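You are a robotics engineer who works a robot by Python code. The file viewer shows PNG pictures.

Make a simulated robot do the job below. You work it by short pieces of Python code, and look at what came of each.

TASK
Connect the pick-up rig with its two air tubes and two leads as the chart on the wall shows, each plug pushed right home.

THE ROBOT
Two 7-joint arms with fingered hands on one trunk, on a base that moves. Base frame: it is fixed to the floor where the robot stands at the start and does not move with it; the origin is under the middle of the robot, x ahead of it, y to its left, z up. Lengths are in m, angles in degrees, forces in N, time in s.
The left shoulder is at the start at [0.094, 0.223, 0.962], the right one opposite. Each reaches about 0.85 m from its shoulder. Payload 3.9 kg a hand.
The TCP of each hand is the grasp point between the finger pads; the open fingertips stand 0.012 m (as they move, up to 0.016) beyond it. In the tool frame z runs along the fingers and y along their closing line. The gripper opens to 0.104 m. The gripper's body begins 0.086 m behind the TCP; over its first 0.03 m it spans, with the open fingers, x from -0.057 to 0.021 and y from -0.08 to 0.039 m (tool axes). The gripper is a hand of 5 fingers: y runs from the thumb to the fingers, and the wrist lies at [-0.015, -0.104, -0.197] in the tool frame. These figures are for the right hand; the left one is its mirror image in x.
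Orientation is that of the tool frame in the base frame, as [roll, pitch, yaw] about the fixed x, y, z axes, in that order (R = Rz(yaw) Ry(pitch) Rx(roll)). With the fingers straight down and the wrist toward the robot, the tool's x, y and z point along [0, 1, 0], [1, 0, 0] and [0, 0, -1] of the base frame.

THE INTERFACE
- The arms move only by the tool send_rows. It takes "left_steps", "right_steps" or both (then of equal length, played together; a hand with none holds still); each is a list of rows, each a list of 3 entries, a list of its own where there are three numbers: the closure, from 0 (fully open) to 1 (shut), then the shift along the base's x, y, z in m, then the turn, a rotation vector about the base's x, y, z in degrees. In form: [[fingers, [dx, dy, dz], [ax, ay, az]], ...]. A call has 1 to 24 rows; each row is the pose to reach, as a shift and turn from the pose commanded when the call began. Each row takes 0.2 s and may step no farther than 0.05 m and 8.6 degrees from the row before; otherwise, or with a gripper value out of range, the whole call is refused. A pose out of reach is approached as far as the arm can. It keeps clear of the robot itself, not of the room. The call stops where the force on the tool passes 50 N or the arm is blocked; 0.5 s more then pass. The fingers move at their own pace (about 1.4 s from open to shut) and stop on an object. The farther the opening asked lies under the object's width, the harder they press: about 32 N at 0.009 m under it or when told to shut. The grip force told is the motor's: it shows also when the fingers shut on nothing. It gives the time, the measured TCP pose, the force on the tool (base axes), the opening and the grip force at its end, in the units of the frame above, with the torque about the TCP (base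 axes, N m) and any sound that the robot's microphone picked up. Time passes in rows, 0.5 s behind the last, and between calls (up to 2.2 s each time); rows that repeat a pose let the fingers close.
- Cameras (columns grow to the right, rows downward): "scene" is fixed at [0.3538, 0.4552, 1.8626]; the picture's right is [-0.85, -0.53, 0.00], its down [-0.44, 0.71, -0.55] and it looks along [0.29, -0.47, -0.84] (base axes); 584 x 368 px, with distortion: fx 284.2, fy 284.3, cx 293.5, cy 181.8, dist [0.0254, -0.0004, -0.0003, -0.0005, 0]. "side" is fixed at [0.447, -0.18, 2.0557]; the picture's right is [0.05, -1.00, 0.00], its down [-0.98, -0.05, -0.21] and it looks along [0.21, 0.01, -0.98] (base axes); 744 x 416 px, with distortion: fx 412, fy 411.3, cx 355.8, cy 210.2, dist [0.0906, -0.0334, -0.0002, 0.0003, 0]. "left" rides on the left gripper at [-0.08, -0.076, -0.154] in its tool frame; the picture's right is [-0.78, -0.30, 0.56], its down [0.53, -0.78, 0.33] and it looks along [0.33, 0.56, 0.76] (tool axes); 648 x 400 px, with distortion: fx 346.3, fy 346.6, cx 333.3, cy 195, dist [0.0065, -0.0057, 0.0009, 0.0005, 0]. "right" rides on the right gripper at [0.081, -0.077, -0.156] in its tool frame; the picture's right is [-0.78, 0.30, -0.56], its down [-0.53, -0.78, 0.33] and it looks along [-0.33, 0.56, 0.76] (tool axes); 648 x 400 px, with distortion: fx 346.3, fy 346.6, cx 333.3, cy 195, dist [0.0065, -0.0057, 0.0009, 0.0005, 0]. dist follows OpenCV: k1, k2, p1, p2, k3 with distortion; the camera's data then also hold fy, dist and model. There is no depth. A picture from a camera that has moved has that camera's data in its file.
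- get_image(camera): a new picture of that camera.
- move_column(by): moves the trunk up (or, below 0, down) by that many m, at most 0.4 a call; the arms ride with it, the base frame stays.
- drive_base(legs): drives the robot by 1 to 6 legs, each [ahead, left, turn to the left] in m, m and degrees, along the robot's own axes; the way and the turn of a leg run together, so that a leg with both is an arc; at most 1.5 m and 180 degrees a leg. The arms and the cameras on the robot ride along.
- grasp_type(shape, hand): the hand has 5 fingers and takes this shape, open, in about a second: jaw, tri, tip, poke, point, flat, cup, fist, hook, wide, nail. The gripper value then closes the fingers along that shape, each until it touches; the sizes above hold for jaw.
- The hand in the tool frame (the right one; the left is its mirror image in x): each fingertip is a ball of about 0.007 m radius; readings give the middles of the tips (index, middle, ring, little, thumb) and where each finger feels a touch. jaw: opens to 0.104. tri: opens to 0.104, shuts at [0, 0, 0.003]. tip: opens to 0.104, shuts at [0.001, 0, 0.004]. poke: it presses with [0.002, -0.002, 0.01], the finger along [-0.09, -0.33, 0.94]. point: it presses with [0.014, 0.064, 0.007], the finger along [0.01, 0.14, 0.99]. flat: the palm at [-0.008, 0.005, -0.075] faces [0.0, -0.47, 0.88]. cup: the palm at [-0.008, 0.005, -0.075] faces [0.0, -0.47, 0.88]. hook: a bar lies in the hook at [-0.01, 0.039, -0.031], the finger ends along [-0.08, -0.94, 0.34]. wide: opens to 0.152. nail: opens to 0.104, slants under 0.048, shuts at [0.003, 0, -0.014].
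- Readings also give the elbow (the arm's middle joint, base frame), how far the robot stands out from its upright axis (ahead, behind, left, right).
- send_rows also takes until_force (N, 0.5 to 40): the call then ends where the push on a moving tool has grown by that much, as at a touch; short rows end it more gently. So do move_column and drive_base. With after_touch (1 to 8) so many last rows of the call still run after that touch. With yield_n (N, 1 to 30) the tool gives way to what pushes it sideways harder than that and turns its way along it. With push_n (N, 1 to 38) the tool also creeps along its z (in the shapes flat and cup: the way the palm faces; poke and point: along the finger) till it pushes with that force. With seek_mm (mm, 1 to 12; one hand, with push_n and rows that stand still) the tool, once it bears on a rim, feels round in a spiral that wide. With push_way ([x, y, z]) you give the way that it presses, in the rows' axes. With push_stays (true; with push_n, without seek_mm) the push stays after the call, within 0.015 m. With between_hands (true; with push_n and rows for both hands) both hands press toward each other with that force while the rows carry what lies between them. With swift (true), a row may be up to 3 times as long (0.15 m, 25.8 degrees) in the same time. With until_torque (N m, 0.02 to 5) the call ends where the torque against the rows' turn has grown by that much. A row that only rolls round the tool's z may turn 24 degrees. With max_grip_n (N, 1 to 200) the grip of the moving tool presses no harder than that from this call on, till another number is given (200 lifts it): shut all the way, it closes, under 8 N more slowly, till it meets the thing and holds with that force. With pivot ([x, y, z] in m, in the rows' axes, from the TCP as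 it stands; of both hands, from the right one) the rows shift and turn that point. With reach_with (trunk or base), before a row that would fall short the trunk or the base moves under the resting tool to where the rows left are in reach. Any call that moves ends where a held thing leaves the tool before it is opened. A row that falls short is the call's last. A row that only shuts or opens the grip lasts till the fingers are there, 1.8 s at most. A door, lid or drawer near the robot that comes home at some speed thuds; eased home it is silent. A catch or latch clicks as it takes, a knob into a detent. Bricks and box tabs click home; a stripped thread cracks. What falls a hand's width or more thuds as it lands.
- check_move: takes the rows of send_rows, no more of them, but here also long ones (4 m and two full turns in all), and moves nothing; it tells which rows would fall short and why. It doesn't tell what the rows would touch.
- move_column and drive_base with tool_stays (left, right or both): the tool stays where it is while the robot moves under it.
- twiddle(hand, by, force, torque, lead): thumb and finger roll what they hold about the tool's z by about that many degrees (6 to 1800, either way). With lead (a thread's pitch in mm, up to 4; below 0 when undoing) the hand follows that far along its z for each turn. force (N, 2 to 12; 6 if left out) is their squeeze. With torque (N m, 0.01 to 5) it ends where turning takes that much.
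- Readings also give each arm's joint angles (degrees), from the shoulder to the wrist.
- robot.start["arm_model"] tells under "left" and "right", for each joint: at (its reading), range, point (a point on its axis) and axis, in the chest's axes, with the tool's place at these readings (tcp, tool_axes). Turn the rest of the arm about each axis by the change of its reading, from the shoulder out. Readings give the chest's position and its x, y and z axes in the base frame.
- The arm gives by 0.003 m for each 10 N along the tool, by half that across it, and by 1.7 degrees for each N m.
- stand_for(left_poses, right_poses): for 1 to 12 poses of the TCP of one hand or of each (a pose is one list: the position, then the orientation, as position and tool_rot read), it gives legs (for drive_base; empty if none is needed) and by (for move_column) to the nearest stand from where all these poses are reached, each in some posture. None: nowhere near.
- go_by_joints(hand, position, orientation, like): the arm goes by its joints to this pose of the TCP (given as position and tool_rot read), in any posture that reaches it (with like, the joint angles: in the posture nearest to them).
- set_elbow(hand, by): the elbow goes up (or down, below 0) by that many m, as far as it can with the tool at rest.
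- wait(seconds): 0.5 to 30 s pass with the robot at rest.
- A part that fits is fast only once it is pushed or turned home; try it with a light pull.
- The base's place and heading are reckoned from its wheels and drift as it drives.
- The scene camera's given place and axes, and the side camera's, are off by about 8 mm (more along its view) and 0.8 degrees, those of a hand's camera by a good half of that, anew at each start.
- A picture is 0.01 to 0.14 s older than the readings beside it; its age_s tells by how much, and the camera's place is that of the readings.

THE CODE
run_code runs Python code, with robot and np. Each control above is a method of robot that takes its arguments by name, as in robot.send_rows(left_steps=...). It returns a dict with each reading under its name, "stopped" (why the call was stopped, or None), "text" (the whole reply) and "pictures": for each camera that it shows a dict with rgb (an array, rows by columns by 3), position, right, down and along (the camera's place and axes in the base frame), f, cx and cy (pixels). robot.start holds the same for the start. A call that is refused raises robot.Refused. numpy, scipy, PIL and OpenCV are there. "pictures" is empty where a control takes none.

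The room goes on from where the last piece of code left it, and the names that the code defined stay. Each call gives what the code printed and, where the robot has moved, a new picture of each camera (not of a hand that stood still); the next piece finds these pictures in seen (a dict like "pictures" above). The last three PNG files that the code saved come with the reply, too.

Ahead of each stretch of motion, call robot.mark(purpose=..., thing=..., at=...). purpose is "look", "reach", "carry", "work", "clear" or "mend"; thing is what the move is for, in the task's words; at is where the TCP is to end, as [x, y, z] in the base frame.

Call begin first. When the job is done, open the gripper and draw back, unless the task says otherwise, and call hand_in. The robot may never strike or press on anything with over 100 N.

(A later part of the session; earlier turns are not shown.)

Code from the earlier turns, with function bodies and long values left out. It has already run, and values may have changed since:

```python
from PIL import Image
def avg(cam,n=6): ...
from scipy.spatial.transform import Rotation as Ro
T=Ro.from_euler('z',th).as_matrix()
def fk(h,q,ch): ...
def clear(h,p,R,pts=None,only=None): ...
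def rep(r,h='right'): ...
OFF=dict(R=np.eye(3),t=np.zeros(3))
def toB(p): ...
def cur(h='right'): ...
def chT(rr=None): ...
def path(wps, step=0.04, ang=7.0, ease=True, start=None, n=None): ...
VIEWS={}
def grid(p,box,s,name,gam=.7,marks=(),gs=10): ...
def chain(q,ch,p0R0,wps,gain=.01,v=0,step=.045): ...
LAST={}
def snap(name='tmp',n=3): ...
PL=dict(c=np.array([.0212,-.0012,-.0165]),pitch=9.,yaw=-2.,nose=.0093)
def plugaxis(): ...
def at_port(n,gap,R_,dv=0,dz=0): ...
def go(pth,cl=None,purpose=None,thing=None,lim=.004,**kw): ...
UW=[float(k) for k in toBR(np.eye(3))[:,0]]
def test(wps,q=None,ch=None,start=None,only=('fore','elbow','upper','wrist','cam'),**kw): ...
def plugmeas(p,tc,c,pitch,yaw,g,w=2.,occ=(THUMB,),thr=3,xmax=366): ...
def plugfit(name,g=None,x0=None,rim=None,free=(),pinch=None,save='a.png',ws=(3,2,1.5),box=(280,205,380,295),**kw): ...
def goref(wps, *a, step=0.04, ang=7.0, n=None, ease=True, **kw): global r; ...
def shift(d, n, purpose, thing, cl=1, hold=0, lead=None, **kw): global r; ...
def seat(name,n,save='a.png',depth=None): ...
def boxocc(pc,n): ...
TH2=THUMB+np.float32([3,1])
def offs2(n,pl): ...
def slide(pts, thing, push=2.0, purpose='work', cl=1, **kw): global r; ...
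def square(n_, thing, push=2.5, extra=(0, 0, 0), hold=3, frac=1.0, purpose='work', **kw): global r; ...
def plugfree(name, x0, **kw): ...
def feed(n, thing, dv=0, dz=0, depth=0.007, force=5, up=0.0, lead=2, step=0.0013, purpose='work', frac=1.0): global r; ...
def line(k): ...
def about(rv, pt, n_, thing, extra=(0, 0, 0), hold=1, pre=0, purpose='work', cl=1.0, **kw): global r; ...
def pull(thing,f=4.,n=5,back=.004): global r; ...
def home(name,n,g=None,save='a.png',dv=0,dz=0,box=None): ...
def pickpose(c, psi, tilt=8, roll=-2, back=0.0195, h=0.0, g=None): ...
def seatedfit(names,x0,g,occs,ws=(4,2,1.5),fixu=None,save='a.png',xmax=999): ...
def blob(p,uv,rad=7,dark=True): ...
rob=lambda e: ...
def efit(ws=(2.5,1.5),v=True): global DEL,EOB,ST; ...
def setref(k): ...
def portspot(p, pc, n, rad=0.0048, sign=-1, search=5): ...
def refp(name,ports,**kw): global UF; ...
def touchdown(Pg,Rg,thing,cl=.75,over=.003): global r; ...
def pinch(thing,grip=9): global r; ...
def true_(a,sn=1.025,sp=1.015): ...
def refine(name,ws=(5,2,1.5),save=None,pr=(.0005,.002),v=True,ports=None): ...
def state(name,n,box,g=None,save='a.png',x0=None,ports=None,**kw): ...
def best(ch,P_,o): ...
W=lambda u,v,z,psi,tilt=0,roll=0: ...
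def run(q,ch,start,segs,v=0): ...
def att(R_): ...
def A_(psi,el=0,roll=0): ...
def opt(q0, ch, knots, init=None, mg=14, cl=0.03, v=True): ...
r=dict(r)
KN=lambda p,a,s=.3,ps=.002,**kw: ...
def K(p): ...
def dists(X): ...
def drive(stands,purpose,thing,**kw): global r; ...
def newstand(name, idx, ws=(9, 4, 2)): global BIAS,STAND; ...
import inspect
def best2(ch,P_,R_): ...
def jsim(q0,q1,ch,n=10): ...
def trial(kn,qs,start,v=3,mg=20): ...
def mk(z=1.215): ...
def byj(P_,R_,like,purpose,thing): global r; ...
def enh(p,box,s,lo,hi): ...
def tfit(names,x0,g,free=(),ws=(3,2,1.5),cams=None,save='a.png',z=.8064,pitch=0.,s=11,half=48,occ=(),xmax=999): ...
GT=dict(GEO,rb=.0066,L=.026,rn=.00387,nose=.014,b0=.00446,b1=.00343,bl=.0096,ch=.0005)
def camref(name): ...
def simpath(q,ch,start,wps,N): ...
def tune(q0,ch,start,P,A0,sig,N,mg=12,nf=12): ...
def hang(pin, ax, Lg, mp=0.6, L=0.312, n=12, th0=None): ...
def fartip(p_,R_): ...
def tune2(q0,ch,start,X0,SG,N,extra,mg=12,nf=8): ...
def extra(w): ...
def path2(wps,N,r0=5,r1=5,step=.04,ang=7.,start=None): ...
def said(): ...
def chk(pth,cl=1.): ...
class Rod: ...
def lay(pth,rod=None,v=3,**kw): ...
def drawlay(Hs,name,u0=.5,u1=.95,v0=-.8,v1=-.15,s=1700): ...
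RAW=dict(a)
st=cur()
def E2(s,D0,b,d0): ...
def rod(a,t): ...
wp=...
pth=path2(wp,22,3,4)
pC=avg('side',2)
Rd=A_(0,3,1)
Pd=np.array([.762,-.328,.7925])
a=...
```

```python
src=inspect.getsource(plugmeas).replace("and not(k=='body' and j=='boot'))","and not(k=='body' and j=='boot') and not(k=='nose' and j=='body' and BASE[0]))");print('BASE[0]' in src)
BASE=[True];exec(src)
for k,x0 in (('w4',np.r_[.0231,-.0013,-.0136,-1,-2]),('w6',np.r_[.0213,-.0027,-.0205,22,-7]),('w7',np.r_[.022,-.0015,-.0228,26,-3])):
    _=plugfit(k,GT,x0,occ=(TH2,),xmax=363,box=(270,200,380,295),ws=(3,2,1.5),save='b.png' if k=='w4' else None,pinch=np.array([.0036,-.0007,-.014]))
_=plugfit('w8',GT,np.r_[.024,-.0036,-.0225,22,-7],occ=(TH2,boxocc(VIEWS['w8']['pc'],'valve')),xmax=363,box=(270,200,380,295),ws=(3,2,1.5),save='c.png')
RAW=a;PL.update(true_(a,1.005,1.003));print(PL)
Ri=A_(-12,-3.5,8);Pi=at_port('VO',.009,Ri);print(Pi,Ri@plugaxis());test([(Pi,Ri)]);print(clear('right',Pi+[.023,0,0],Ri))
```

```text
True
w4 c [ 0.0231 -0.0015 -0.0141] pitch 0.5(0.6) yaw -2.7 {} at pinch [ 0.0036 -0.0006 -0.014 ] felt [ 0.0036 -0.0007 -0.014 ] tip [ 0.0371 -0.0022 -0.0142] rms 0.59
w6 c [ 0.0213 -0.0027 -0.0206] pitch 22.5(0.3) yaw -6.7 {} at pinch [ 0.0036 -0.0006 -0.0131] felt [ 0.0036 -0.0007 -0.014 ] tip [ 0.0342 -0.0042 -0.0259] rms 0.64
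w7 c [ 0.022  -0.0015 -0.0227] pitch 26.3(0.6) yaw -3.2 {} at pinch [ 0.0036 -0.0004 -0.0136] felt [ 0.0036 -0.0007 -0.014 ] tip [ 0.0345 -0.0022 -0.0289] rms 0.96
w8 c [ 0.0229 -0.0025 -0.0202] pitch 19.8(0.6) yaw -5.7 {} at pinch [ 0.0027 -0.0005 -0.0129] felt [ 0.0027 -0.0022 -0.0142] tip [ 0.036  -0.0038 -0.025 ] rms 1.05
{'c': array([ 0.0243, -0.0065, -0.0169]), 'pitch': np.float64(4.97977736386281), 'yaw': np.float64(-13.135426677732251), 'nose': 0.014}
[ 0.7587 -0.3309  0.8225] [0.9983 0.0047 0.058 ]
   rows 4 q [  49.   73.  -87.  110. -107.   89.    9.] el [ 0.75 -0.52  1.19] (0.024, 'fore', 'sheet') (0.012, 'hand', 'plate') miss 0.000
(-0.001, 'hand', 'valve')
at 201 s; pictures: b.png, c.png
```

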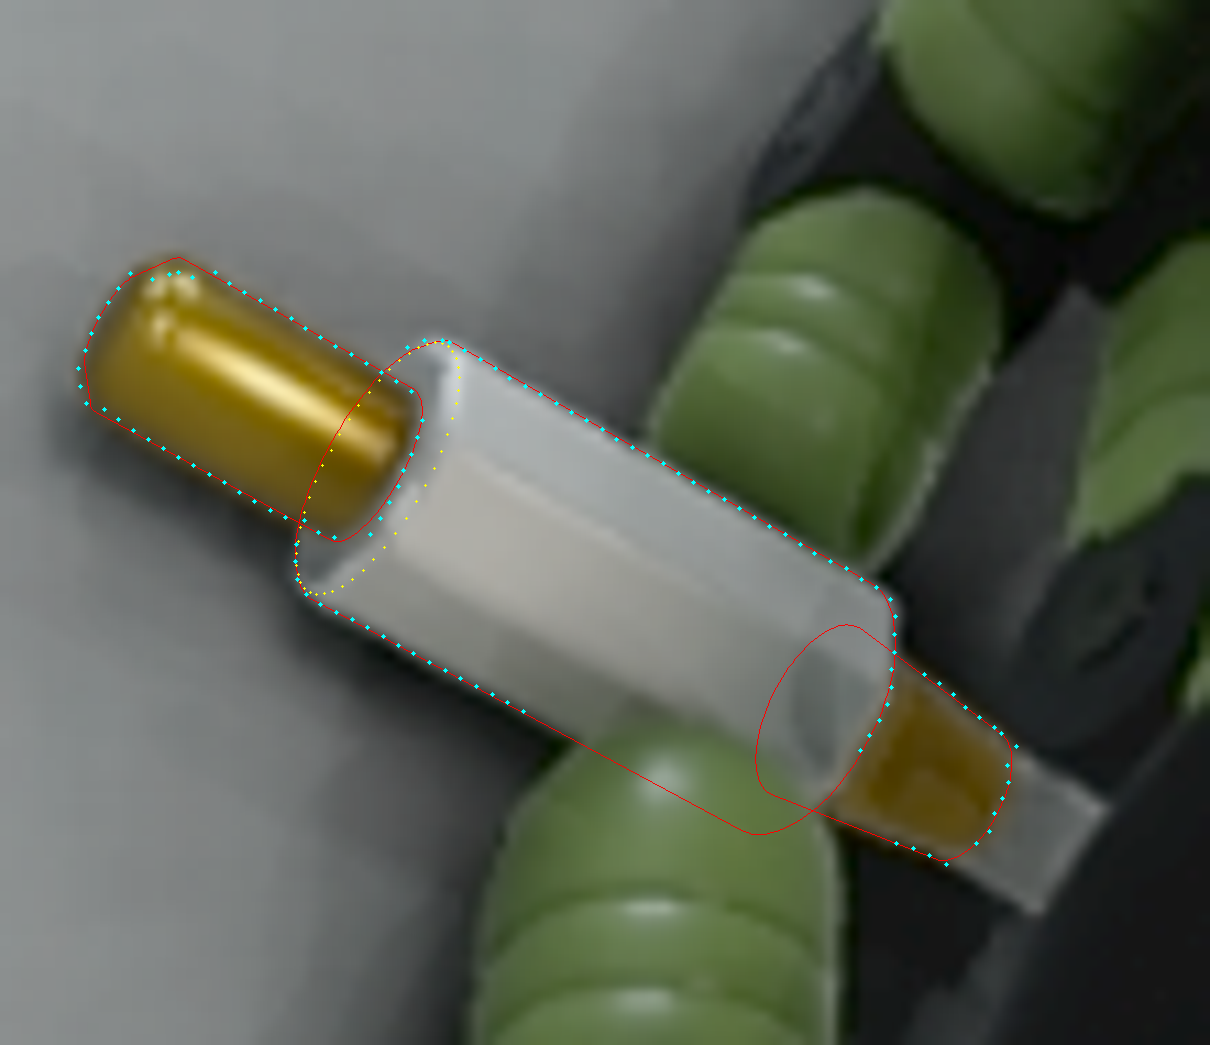

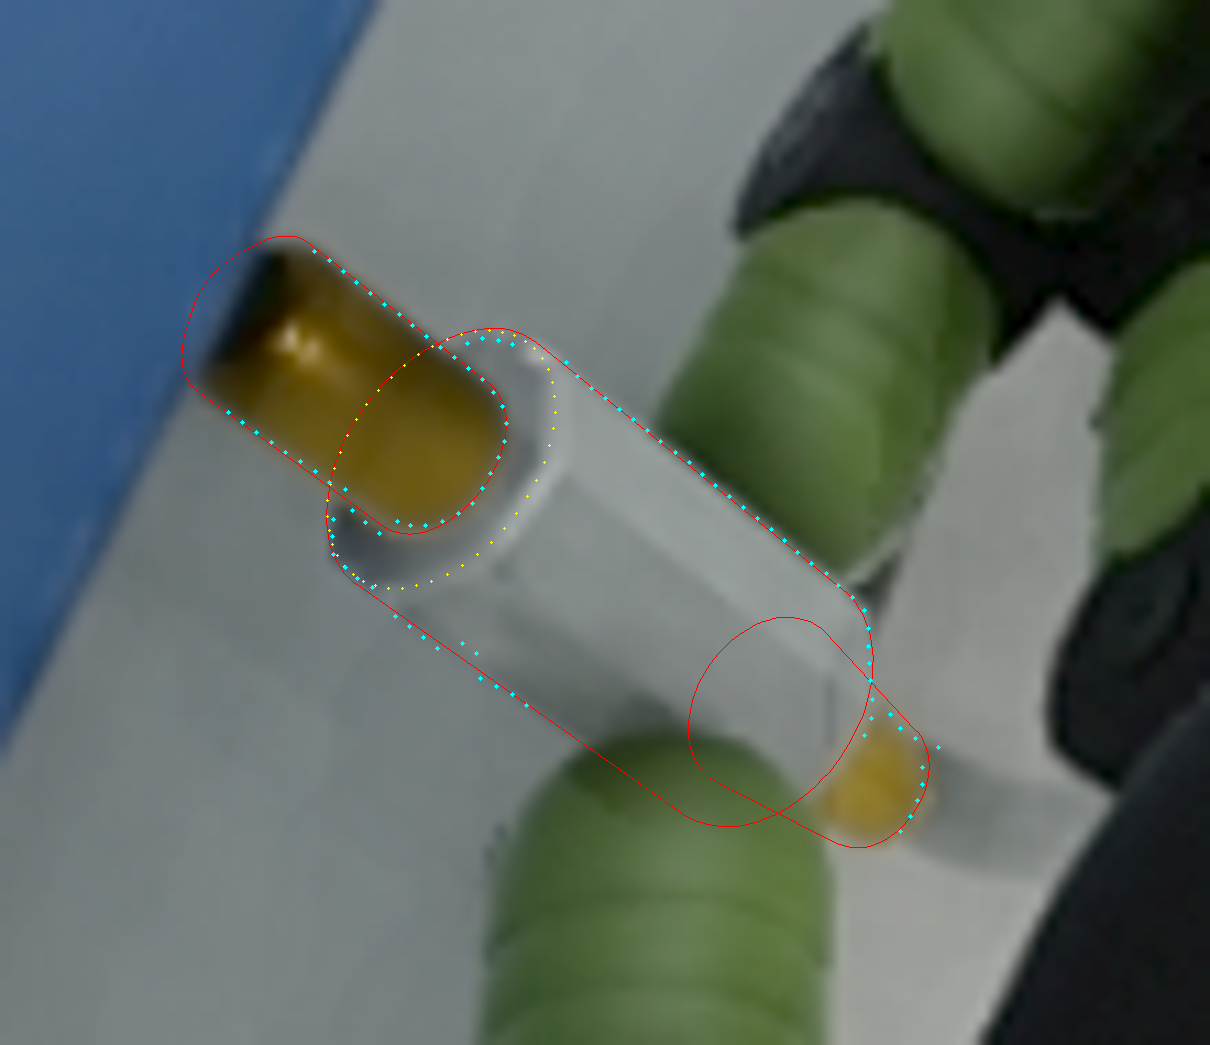

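```python
def st2(name,n,box,g,sn=1.007,sp=1.002,x0=None,ws=(5,3,2,1.5),N=8,rsave=None,**kw):
    global RAW
    snap(name,N);refine(name,save=rsave);x0=np.r_[RAW['c'],RAW['pitch'],RAW['yaw']] if x0 is None else x0
    a,_=plugfit(name,g,x0,occ=(TH2,boxocc(VIEWS[name]['pc'],box)),xmax=363,box=(270,200,380,295),ws=ws,**kw);RAW=a;PL.update(true_(a,sn,sp));offs2(n,PL);return a
goref([((Pi+LAST['ref'][0])/2+[0,0,.002],A_(-5,0,4)),(Pi,Ri)],1.,'carry','white tube to VALVE OUT',step=.012,max_grip_n=14)
a=st2('w10','VO','valve',GT,rsave='b.png')
```

```text
t 202.6 stopped None | pos [0.7776, -0.2792, 0.8215] T [ 0.7579 -0.3288  0.8215] rot [-171.8, 3.4, -8.0] F [0.7, -0.4, -0.1] w 0.0072 13.7 q [49.6, 73.6, -88.3, 110.4, -107.3, 87.9, 8.8] el [0.7849, -0.4612, 1.1929] chest [0.2964, -0.2218, 1.2616]
    right_touch : [[0.0026, 0.0061, -0.0135], None, None, None, [0.0031, -0.008, -0.015]]
    right joints allow a turn about the tool's z of : [170.0, -70.0]
   now [ 0.7588 -0.3322  0.8215] aim [ 0.7587 -0.3309  0.8225] elbow [ 0.75 -0.52  1.19] (0.038, 'fore', 'sheet')
w10 TCP [ 0.7586 -0.3315  0.8215] vs readings [-0.2  0.8  0.1] sd [0.1 0.1 0.2] rot [-0.01 -0.01  0.09] [('v001', 9, -0.0), ('v101', 8, -0.0), ('v111', 19, 0.1), ('l101', 7, 0.8), ('l201', 15, 0.1), ('l211', 16, -0.1)] {}
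w10 c [ 0.0235 -0.0053 -0.0178] pitch 11.3(0.7) yaw -12.6 {} at pinch [ 0.0029 -0.0007 -0.0135] felt [ 0.0029 -0.0013 -0.0145] tip [ 0.0369 -0.0083 -0.0205] rms 0.79
   nose-hole mm [-10.6  -2.2   0.2] pinch [-44.4  -1.5  -4.8] plug up 8.5 left -1.2
at 203 s; pictures: scene, right, side, b.png, a.png
```

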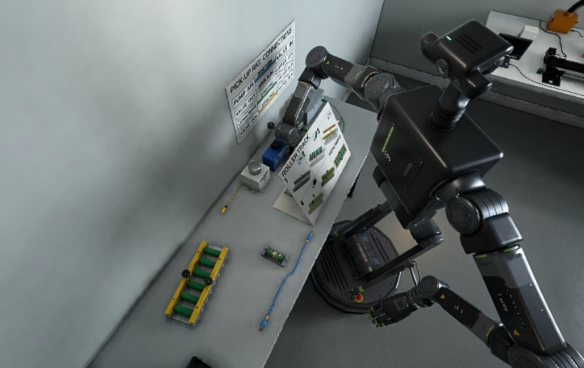

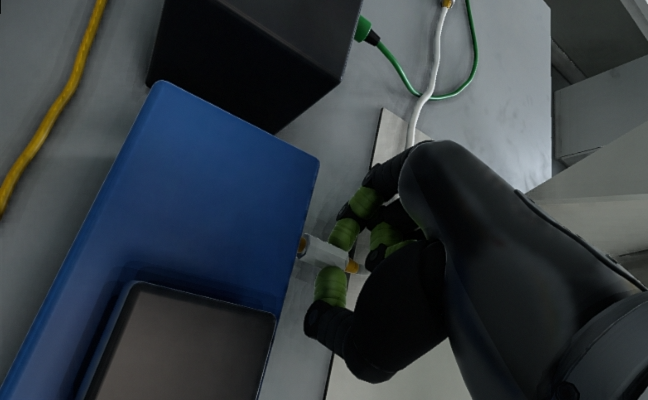

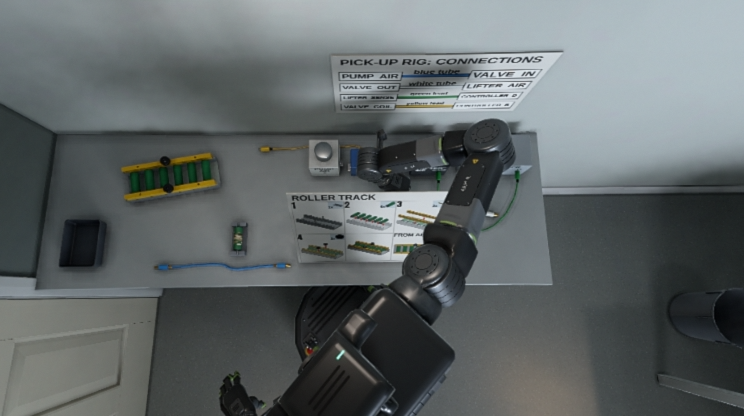

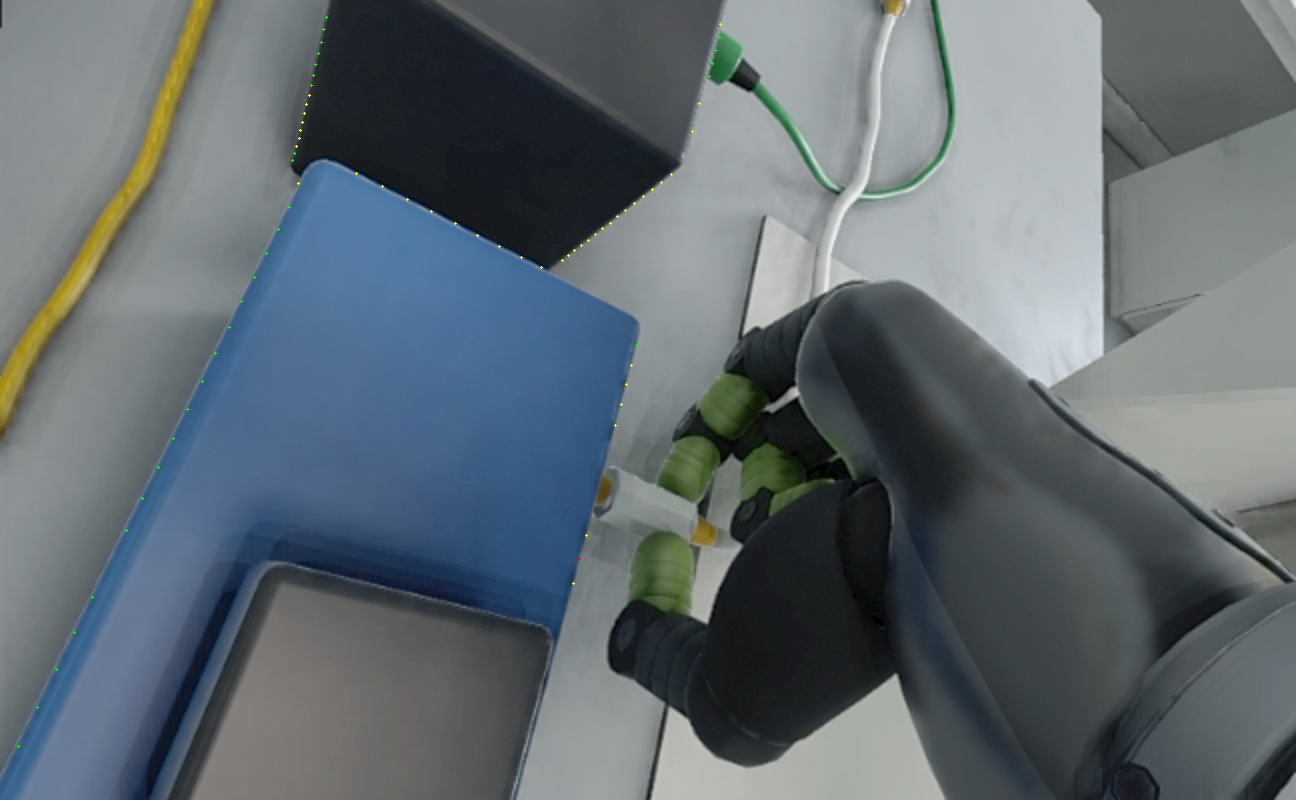

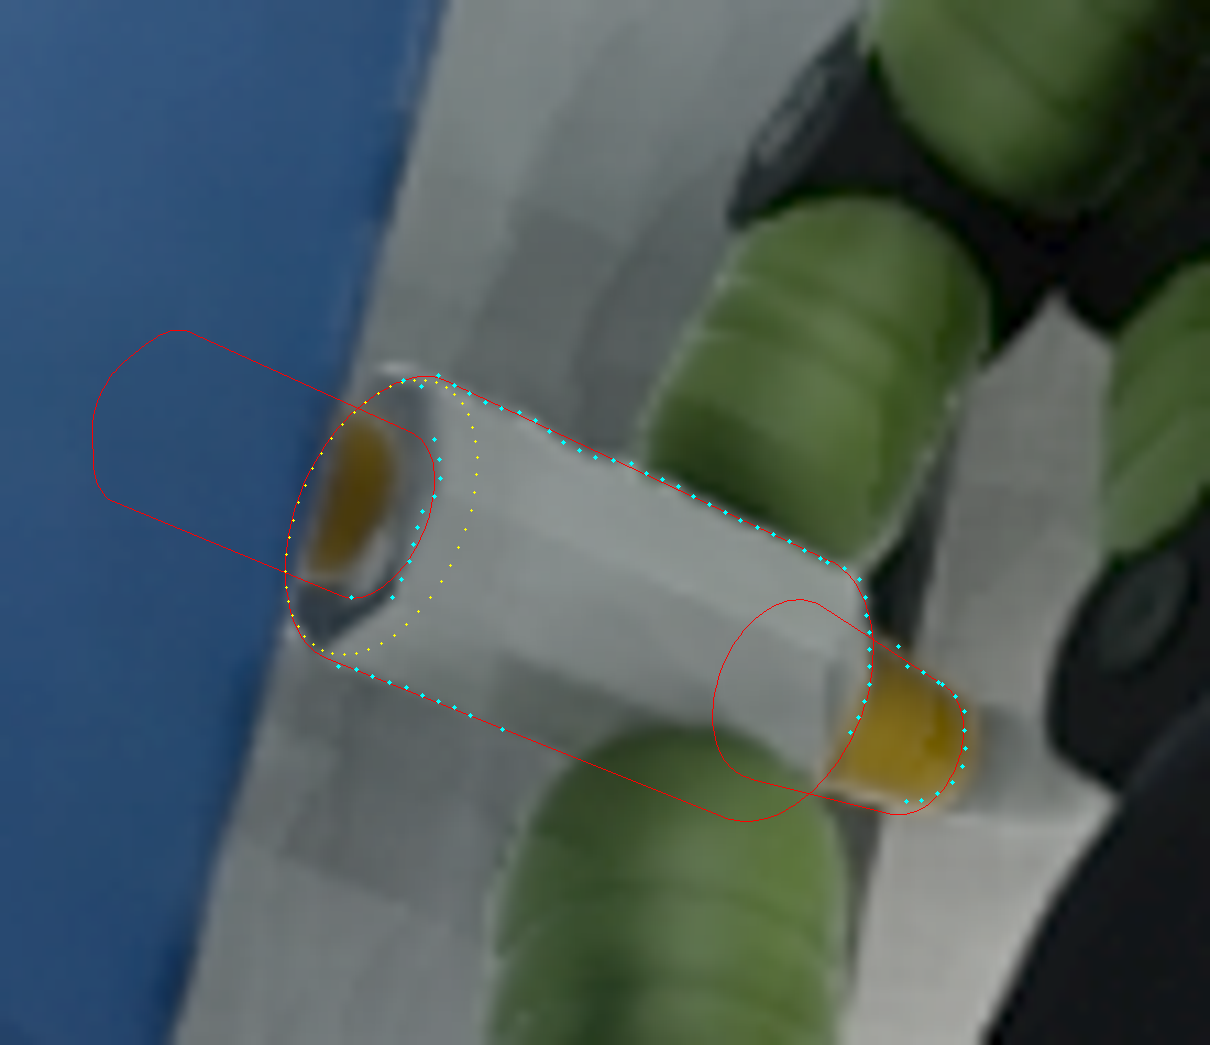

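```python
oc=(TH2,boxocc(VIEWS['w10']['pc'],'valve'))
for x0 in (np.r_[.0248,-.0045,-.0150,3.5,-10],np.r_[.0248,-.005,-.016,5,-11.5]):
    a,_=plugfit('w10',GT,x0,occ=oc,xmax=363,box=(270,200,380,295),ws=(2,1.5,1.5))
RAW=a;PL.update(true_(a,1.007,1.002));offs2('VO',PL)
```

```text
w10 c [ 0.0234 -0.0051 -0.0174] pitch 11.1(0.7) yaw -12.7 {} at pinch [ 0.0029 -0.0005 -0.0133] felt [ 0.0029 -0.0013 -0.0145] tip [ 0.0368 -0.0081 -0.0201] rms 0.76
w10 c [ 0.0251 -0.0054 -0.0174] pitch 6.9(0.6) yaw -10.6 {} at pinch [ 0.0029 -0.0012 -0.0147] felt [ 0.0029 -0.0013 -0.0145] tip [ 0.0388 -0.0079 -0.0191] rms 0.80
   nose-hole mm [-8.9 -2.7 -1.3] pinch [-44.6  -1.1  -3.7] plug up 3.9 left -2.6
at 203 s; pictures: a.png
```

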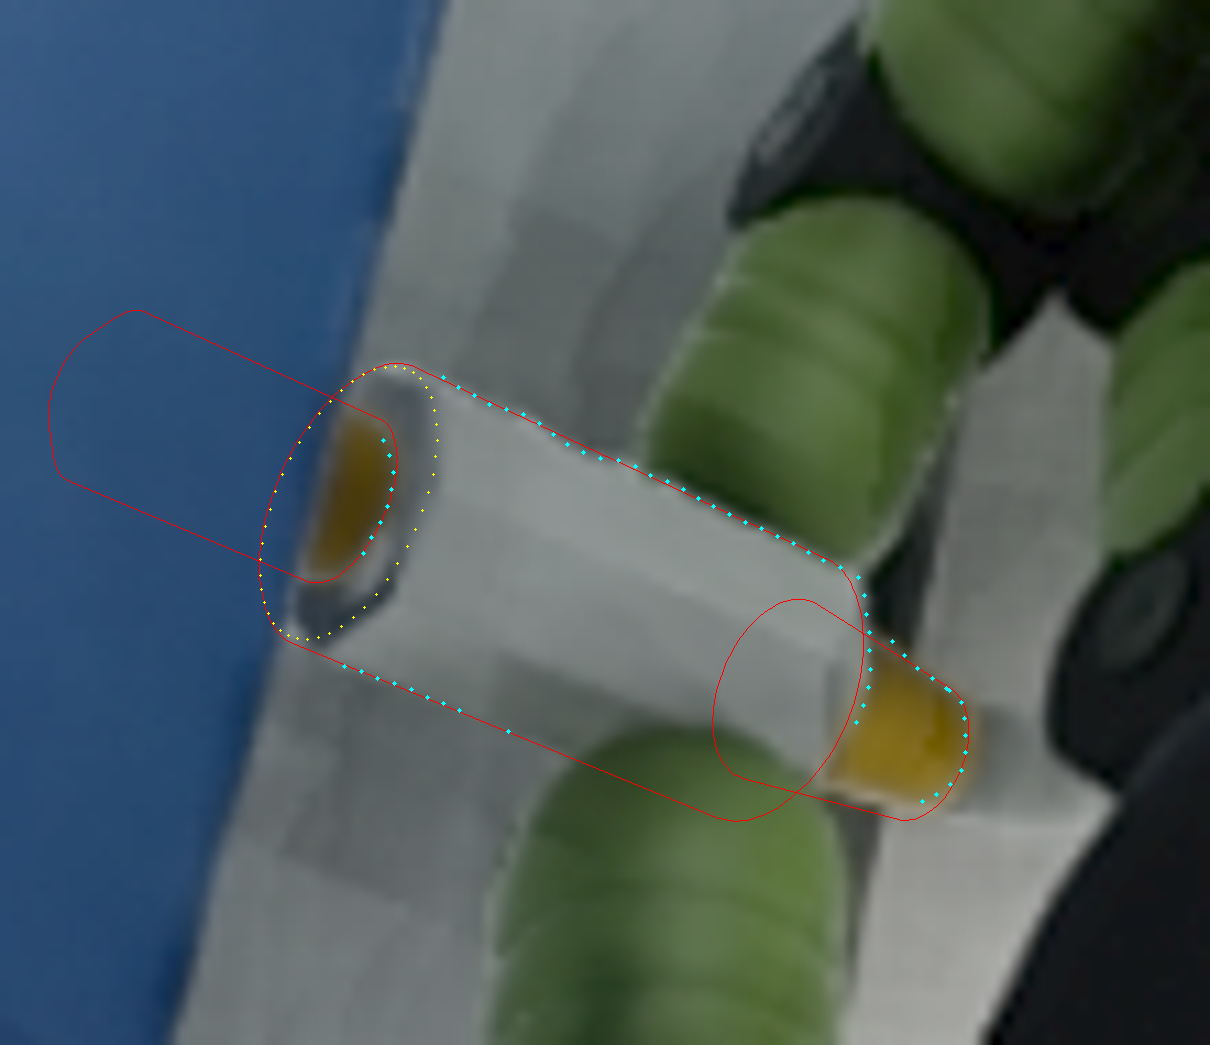

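```python
PL.update(true_(a,1.01,1.005));d=offs2('VO',PL);up0=np.degrees(np.arcsin((LAST['ref'][1]@plugaxis())[2]))
feed('VO','white tube into VALVE OUT',dv=.0007,dz=.0004,depth=.011,force=3,up=up0,lead=3,step=.0015)
a=st2('w11','VO','valve',GT,sn=1.01,sp=1.005,ws=(3,2,1.5))
```

```text
nose-hole mm [-9.1 -2.8 -1.8] pinch [-44.6  -1.2  -4.2] plug up 3.9 left -2.6
   rows 2 q [  51.   73.  -87.  107. -108.   89.    4.] el [ 0.76 -0.51  1.19] (0.038, 'cam', 'wall') (0.004, 'hand', 'valve') miss 0.000
t 205.2 stopped stopped in row 10 (right hand): the force on the tool changed by as much as was asked; the commanded pose now lies on the row's line, as far along as the tool got | pos [0.791, -0.2765, 0.8236] T [ 0.7715 -0.327   0.8236] rot [-172.2, 3.1, -5.9] F [-2.2, 1.1, 0.0] w 0.0073 13.4 q [50.5, 73.2, -87.9, 108.5, -107.7, 89.2, 5.2] el [0.787, -0.4559, 1.1897] chest [0.2959, -0.2215, 1.2616]
    right_touch : [[0.0033, 0.0057, -0.015], None, None, None, [0.0025, -0.0086, -0.0153]]
    right joints allow a turn about the tool's z of : [180.0, -70.0]
    stopped in row 10 (right hand) : the force on the tool changed by as much as was asked; the commanded pose now lies on the row's line, as far along as the tool got
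   rows 12 F table [-2.1  1.2  0. ] []
w11 TCP [ 0.7722 -0.3306  0.8239] vs readings [-0.2  0.3  0.1] sd [0.1 0.1 0.3] rot [-0.01 -0.01  0.17] [('v001', 8, -0.0), ('v110', 27, -0.1), ('v210', 20, 0.1), ('l101', 8, -0.2), ('l201', 14, -0.3), ('l211', 19, -0.3)] {}
w11 c [ 0.0248 -0.0055 -0.0181] pitch 7.6(1.1) yaw -10.5 {} at pinch [ 0.0029 -0.0015 -0.0151] felt [ 0.0029 -0.0015 -0.0149] tip [ 0.0384 -0.008  -0.02  ] rms 0.44
   nose-hole mm [ 4.2 -0.2  1.7] pinch [-31.    0.1  -1.2] plug up 4.7 left -0.5
at 205 s; pictures: scene, right, side, a.png
```

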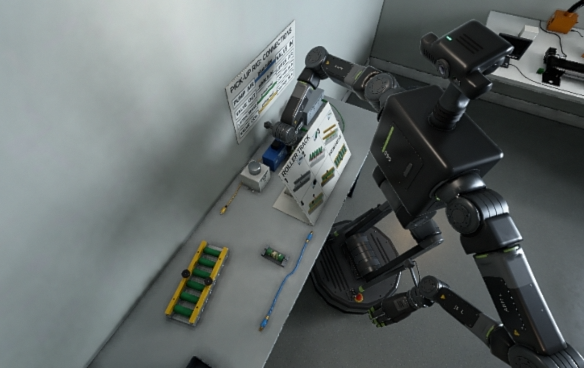

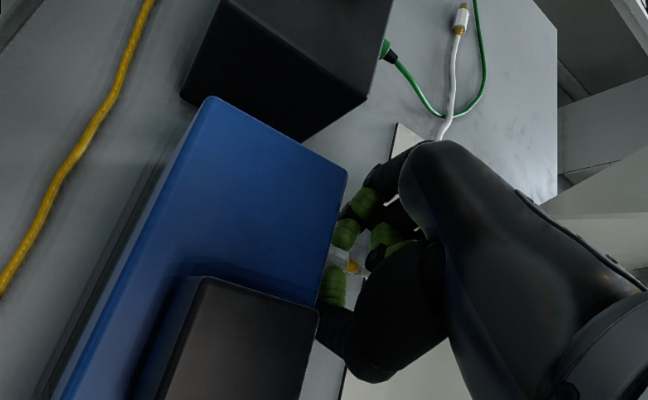

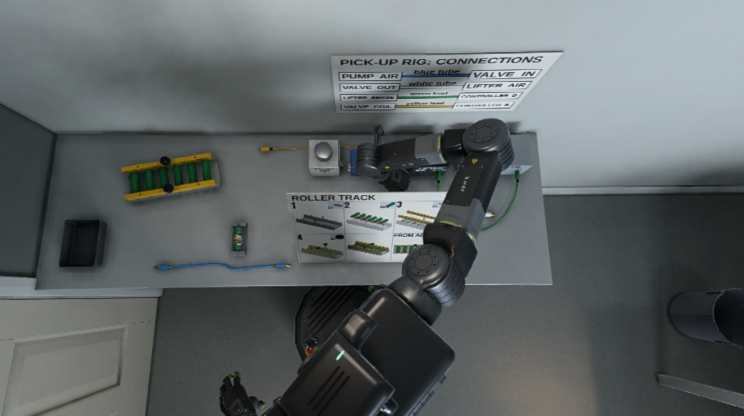

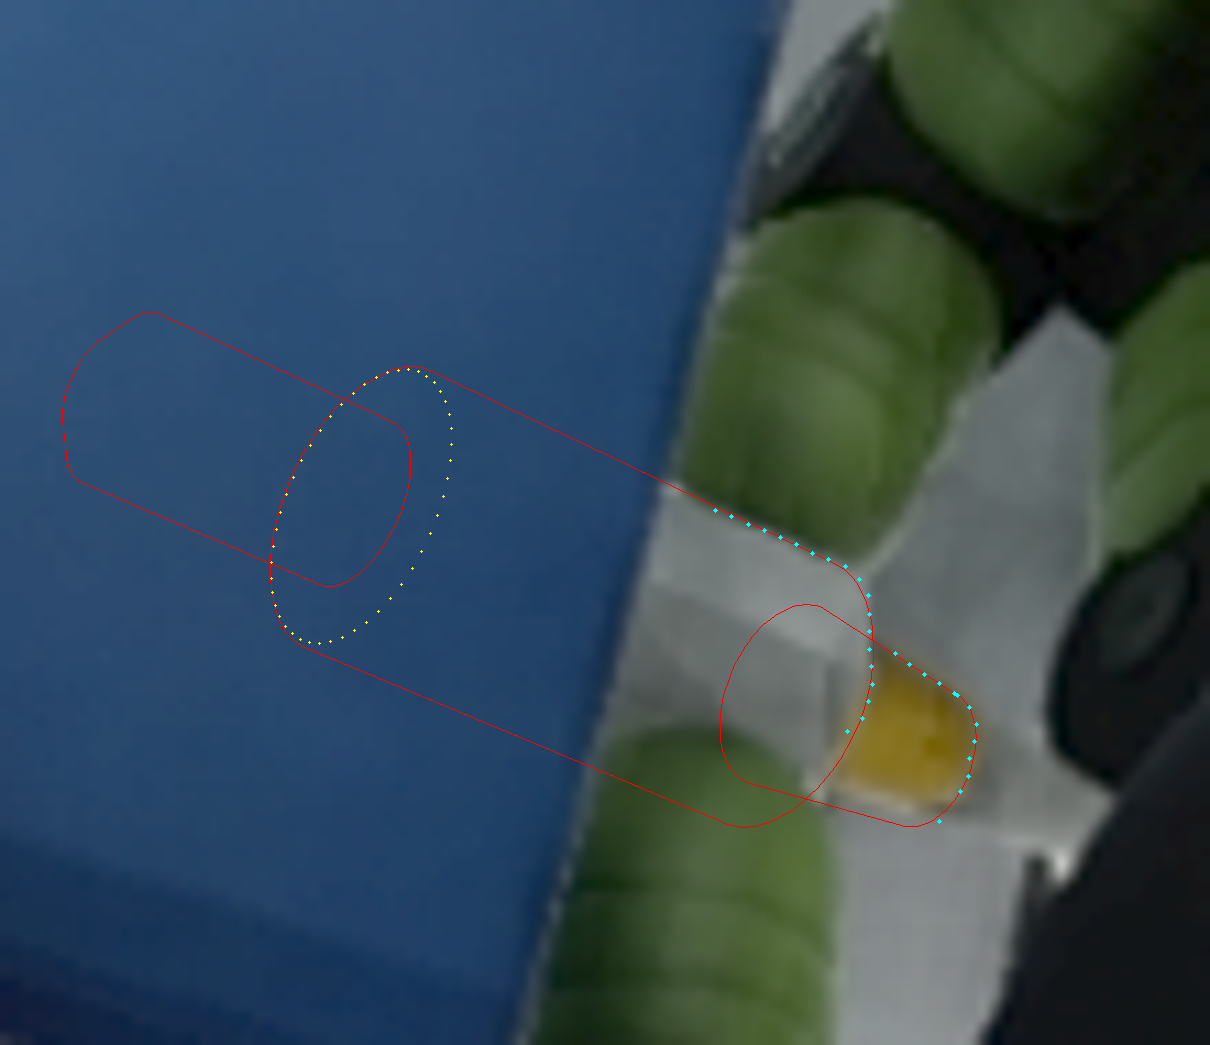

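```python
def press(thing,lat=(0,0),rv=(0,0,0),push=15,grip=22,n=7,r0=2,r1=5,purpose='work',togo=.01):
    # push along +u; lat: (dv,dz) of the pinch within two rows; rv: turn about the pinch (table frame, degrees) between rows r0 and r1
    global r
    P_,R_=LAST['ref'];pin=R_@np.array([.003,-.001,-.014]);M=T@OFF['R'].T;rv=np.radians(rv);rw=[];p0=cur()[0]
    for i in range(1,n+1):
        t=np.clip((i-r0)/(r1-r0),0,1);Q=Ro.from_rotvec(rv*t).as_matrix();rw.append([1.,[float(x) for x in M@(pin-Q@pin+np.r_[0,lat]*min(1,i/2))],[float(x) for x in np.degrees(M@rv*t)]])
    Pe=P_+pin-Q@pin+np.r_[togo,lat];print('   end clearance',clear('right',Pe,Q@R_),att(Q@R_));robot.mark(purpose=purpose,thing=thing,at=[float(x) for x in toB(Pe).round(4)])
    r=robot.send_rows(right_steps=rw,push_n=push,push_way=UW,max_grip_n=grip);rep(r);print('   F table',(M.T@r['right_force']).round(1),'moved',((cur()[0]-p0)*1000).round(1));said()
press('white tube into VALVE OUT',lat=(0,.001),rv=(0,-2,2.5),push=15,grip=22)
a=st2('w12','VO','valve',GT,sn=1.01,sp=1.005,ws=(3,2,1.5))
```

```text
end clearance (0.005, 'hand', 'valve') [-7, -1, 8]
t 206.9 stopped None | pos [0.8006, -0.2757, 0.8256] T [ 0.7811 -0.3268  0.8256] rot [-171.9, 1.6, -3.5] F [-13.0, -3.5, 0.0] w 0.0069 21.6 q [50.6, 73.2, -88.0, 108.4, -110.1, 89.1, 3.8] el [0.787, -0.4559, 1.1897] chest [0.2941, -0.2214, 1.2615]
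    left_mean force : [-0.06, -0.15, 0.1]
    right_mean force : [-11.99, -1.75, 0.06]
    right_touch : [[0.0024, 0.0067, -0.0139], None, None, None, [0.0019, -0.0074, -0.0153]]
    right joints allow a turn about the tool's z of : [180.0, -70.0]
   F table [-13.2  -2.6   0. ] moved [9.6 0.2 2. ]
    []
w12 TCP [ 0.78   -0.3307  0.8254] vs readings [-1.8 -0.1 -0.1] sd [0.1 0.2 0.3] rot [ 0.02 -0.01  0.14] [('v001', 8, -0.0), ('v110', 28, -0.2), ('v210', 20, 0.3), ('l101', 11, -0.0), ('l201', 13, -0.6), ('l211', 20, 0.0)] {}
w12 c [ 0.0232 -0.0044 -0.0177] pitch 6.7(1.4) yaw -9.5 {} at pinch [ 0.0022 -0.0009 -0.0152] felt [ 0.0022 -0.0011 -0.0145] tip [ 0.0369 -0.0067 -0.0193] rms 0.96
   nose-hole mm [9.9 0.2 3.4] pinch [-23.7  -0.4   0.4] plug up 5.2 left 1.0
at 207 s; pictures: scene, right, side, a.png
```

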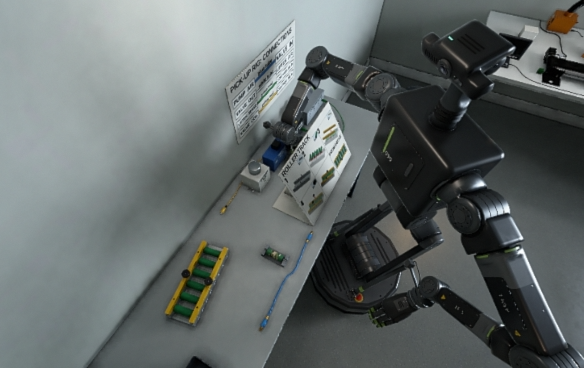

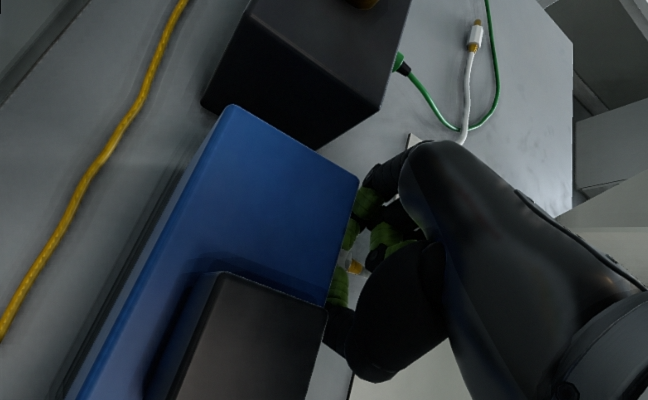

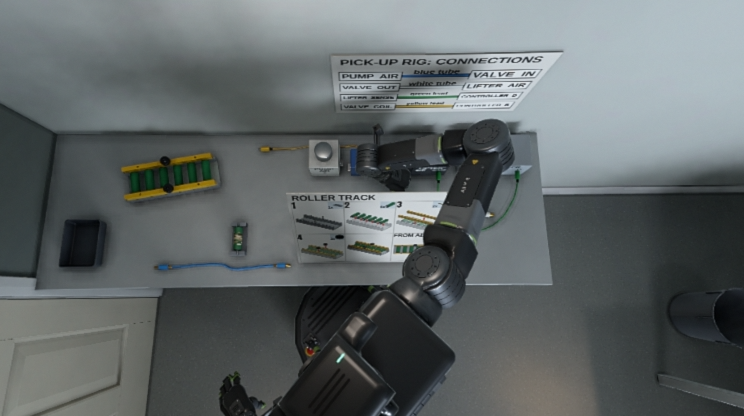

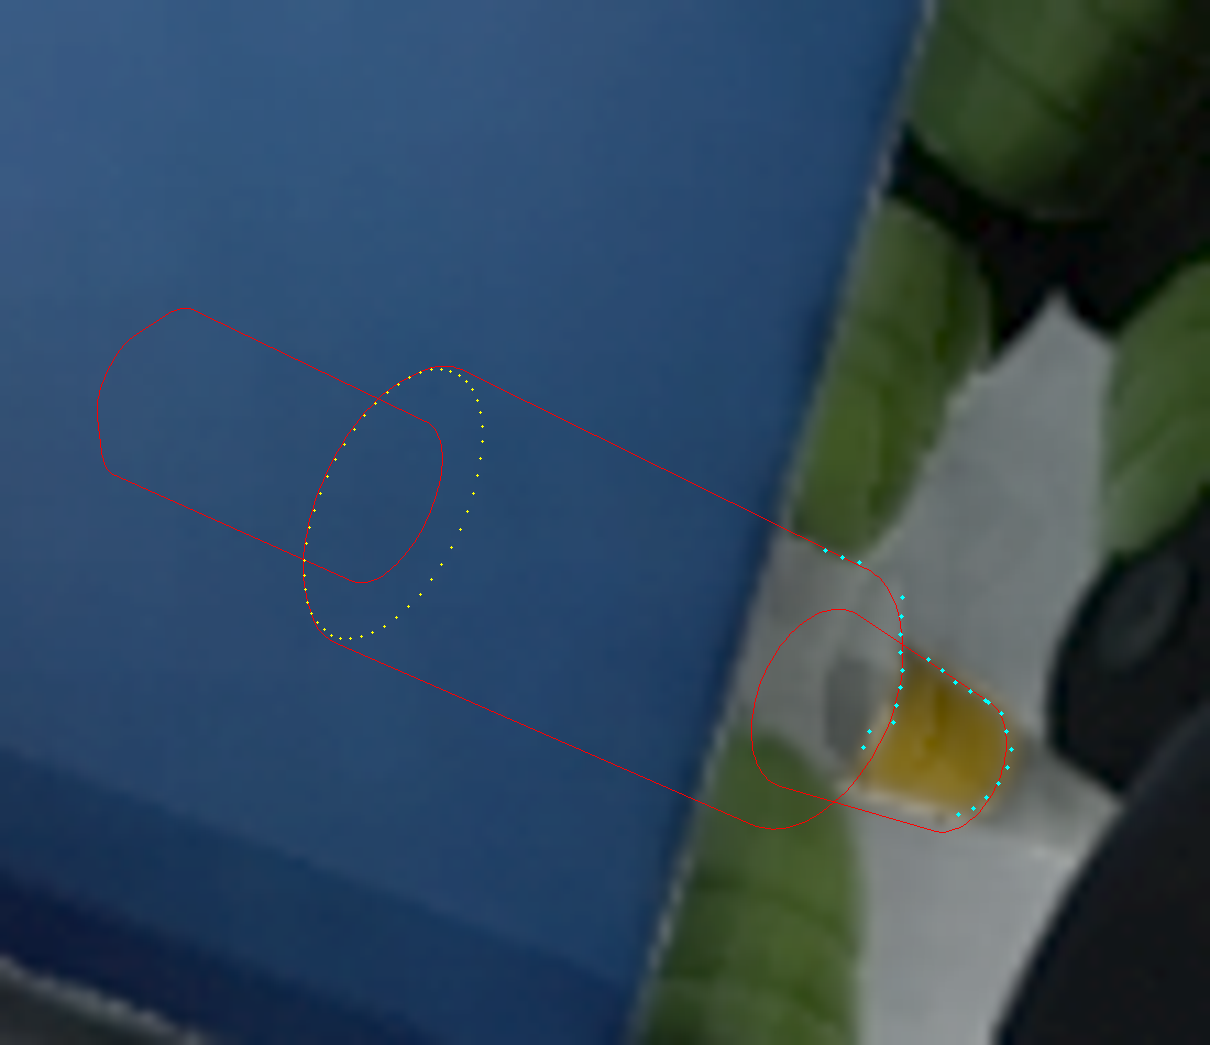

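```python
press('white tube into VALVE OUT',lat=(-.0003,0),push=19,grip=28,n=6,togo=.004)
a=st2('w13','VO','valve',GT,sn=1.01,sp=1.005,ws=(3,2,1.5))
```

```text
end clearance (0.003, 'hand', 'valve') [-7, -2, 8]
t 208.4 stopped None | pos [0.8039, -0.2763, 0.8246] T [ 0.7844 -0.3277  0.8246] rot [-171.8, 1.7, -3.2] F [-17.8, -0.4, 1.5] w 0.0069 27.7 q [50.8, 73.1, -87.9, 107.4, -110.0, 89.1, 2.7] el [0.7869, -0.4589, 1.1916] chest [0.2922, -0.2215, 1.2627]
    left_mean force : [-0.05, 0.02, 0.2]
    right_mean force : [-14.53, -0.75, 0.98]
    right_touch : [[0.003, 0.0057, -0.0141], None, None, None, [0.0022, -0.0078, -0.0149]]
    right joints allow a turn about the tool's z of : [180.0, -70.0]
    heard : snap
   F table [-17.8   0.8   1.5] moved [ 3.3 -0.8 -1. ]
    ['heard: snap']
w13 TCP [ 0.7845 -0.3305  0.8251] vs readings [-0.7  0.5  0.3] sd [0.1 0.2 0.3] rot [-0.04 -0.09  0.05] [('v001', 8, -0.0), ('v110', 27, 0.1), ('v210', 18, 0.2), ('l101', 8, -0.4), ('l110', 22, 0.1), ('l201', 13, -0.2)] {}
w13 c [ 0.0221 -0.005  -0.0168] pitch 5.9(1.4) yaw -11.6 {} at pinch [ 0.0024 -0.001  -0.0147] felt [ 0.0024 -0.0009 -0.0149] tip [ 0.0358 -0.0078 -0.0182] rms 0.75
   nose-hole mm [13.4  2.   2.2] pinch [-19.1   0.   -0.4] plug up 4.6 left 3.4
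at 208 s; pictures: scene, right, side, a.png
```

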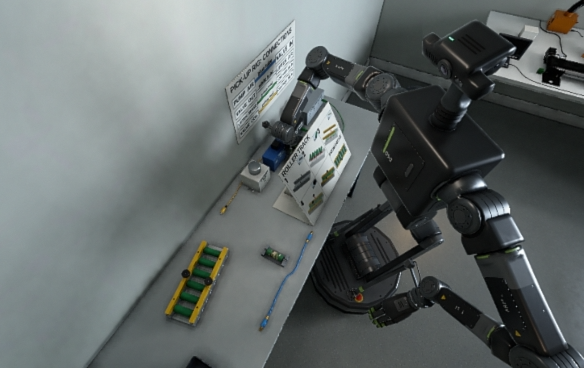

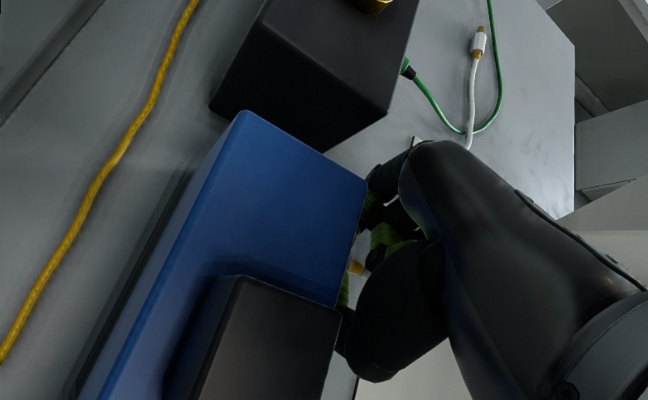

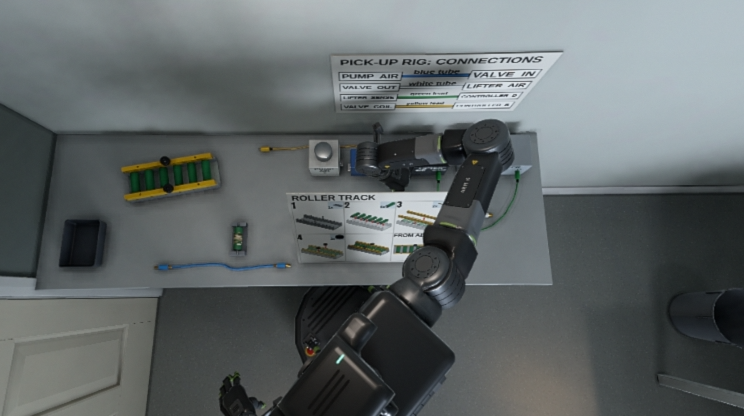

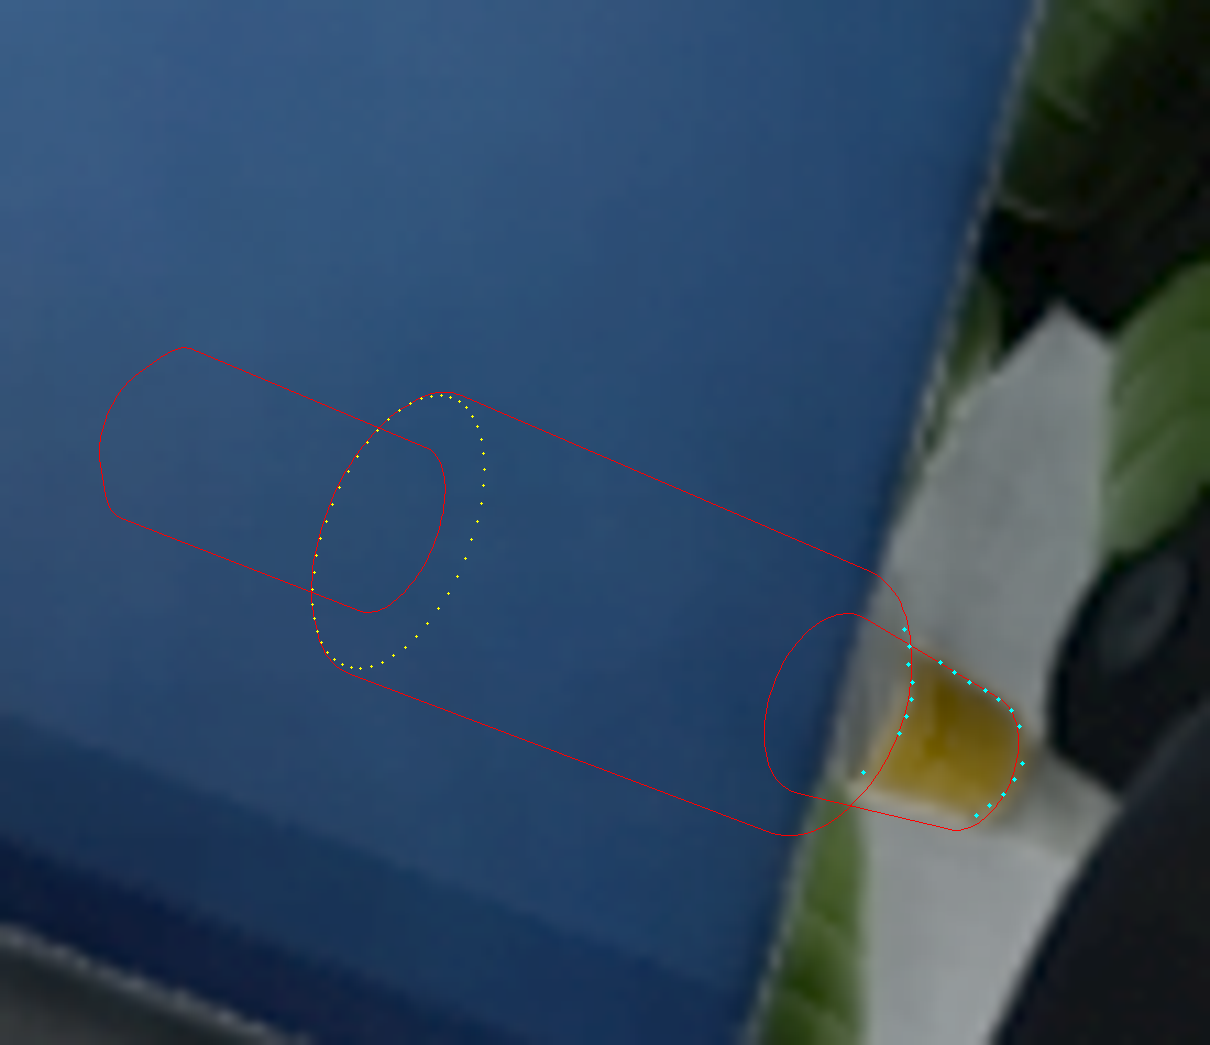

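```python
pull('white tube in VALVE OUT',f=3.5,n=4,back=.005)
a=st2('w14','VO','valve',GT,sn=1.01,sp=1.005,ws=(3,2,1.5),save=None)
p=VIEWS['w14'];pc=p['pc'];home('w14','VO',GT,save='b.png',box=(300,215,390,300))
grid(p,(420,0,540,150),7,'a.png')
```

```text
t 209.6 stopped None | pos [0.8008, -0.276, 0.825] T [ 0.7813 -0.3272  0.825 ] rot [-171.6, 1.4, -3.1] F [6.7, 2.0, 0.8] w 0.0063 28.4 q [50.4, 73.5, -87.7, 109.4, -110.7, 89.1, 4.5] el [0.7853, -0.4603, 1.195] chest [0.2967, -0.221, 1.2623]
    left_mean force : [-0.31, -0.2, 0.08]
    right_mean force : [5.22, 1.32, 0.66]
    right_touch : [[0.003, 0.0048, -0.014], None, None, None, [0.004, -0.0089, -0.0145]]
    right joints allow a turn about the tool's z of : [180.0, -70.0]
   F table [6.8 1.6 0.8] moved [-3.1  0.5  0.4] []
w14 TCP [ 0.7808 -0.3299  0.8252] vs readings [-1.   0.7  0.1] sd [0.1 0.2 0.3] rot [-0.03 -0.08  0.04] [('v001', 9, -0.1), ('v110', 28, 0.0), ('v210', 20, 0.2), ('l101', 8, -0.4), ('l201', 13, -0.2), ('l211', 20, -0.1)] {}
w14 c [ 0.0202 -0.0069 -0.0191] pitch 13.9(1.6) yaw -17.3 {} at pinch [ 0.0034 -0.0016 -0.0147] felt [ 0.0034 -0.002  -0.0143] tip [ 0.0332 -0.0109 -0.0225] rms 0.94
   nose-hole mm [7.4 5.3 7.3] pinch [-22.1   1.2  -0. ] plug up 13.8 left 7.9
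at 210 s; pictures: scene, right, side, b.png, a.png
```

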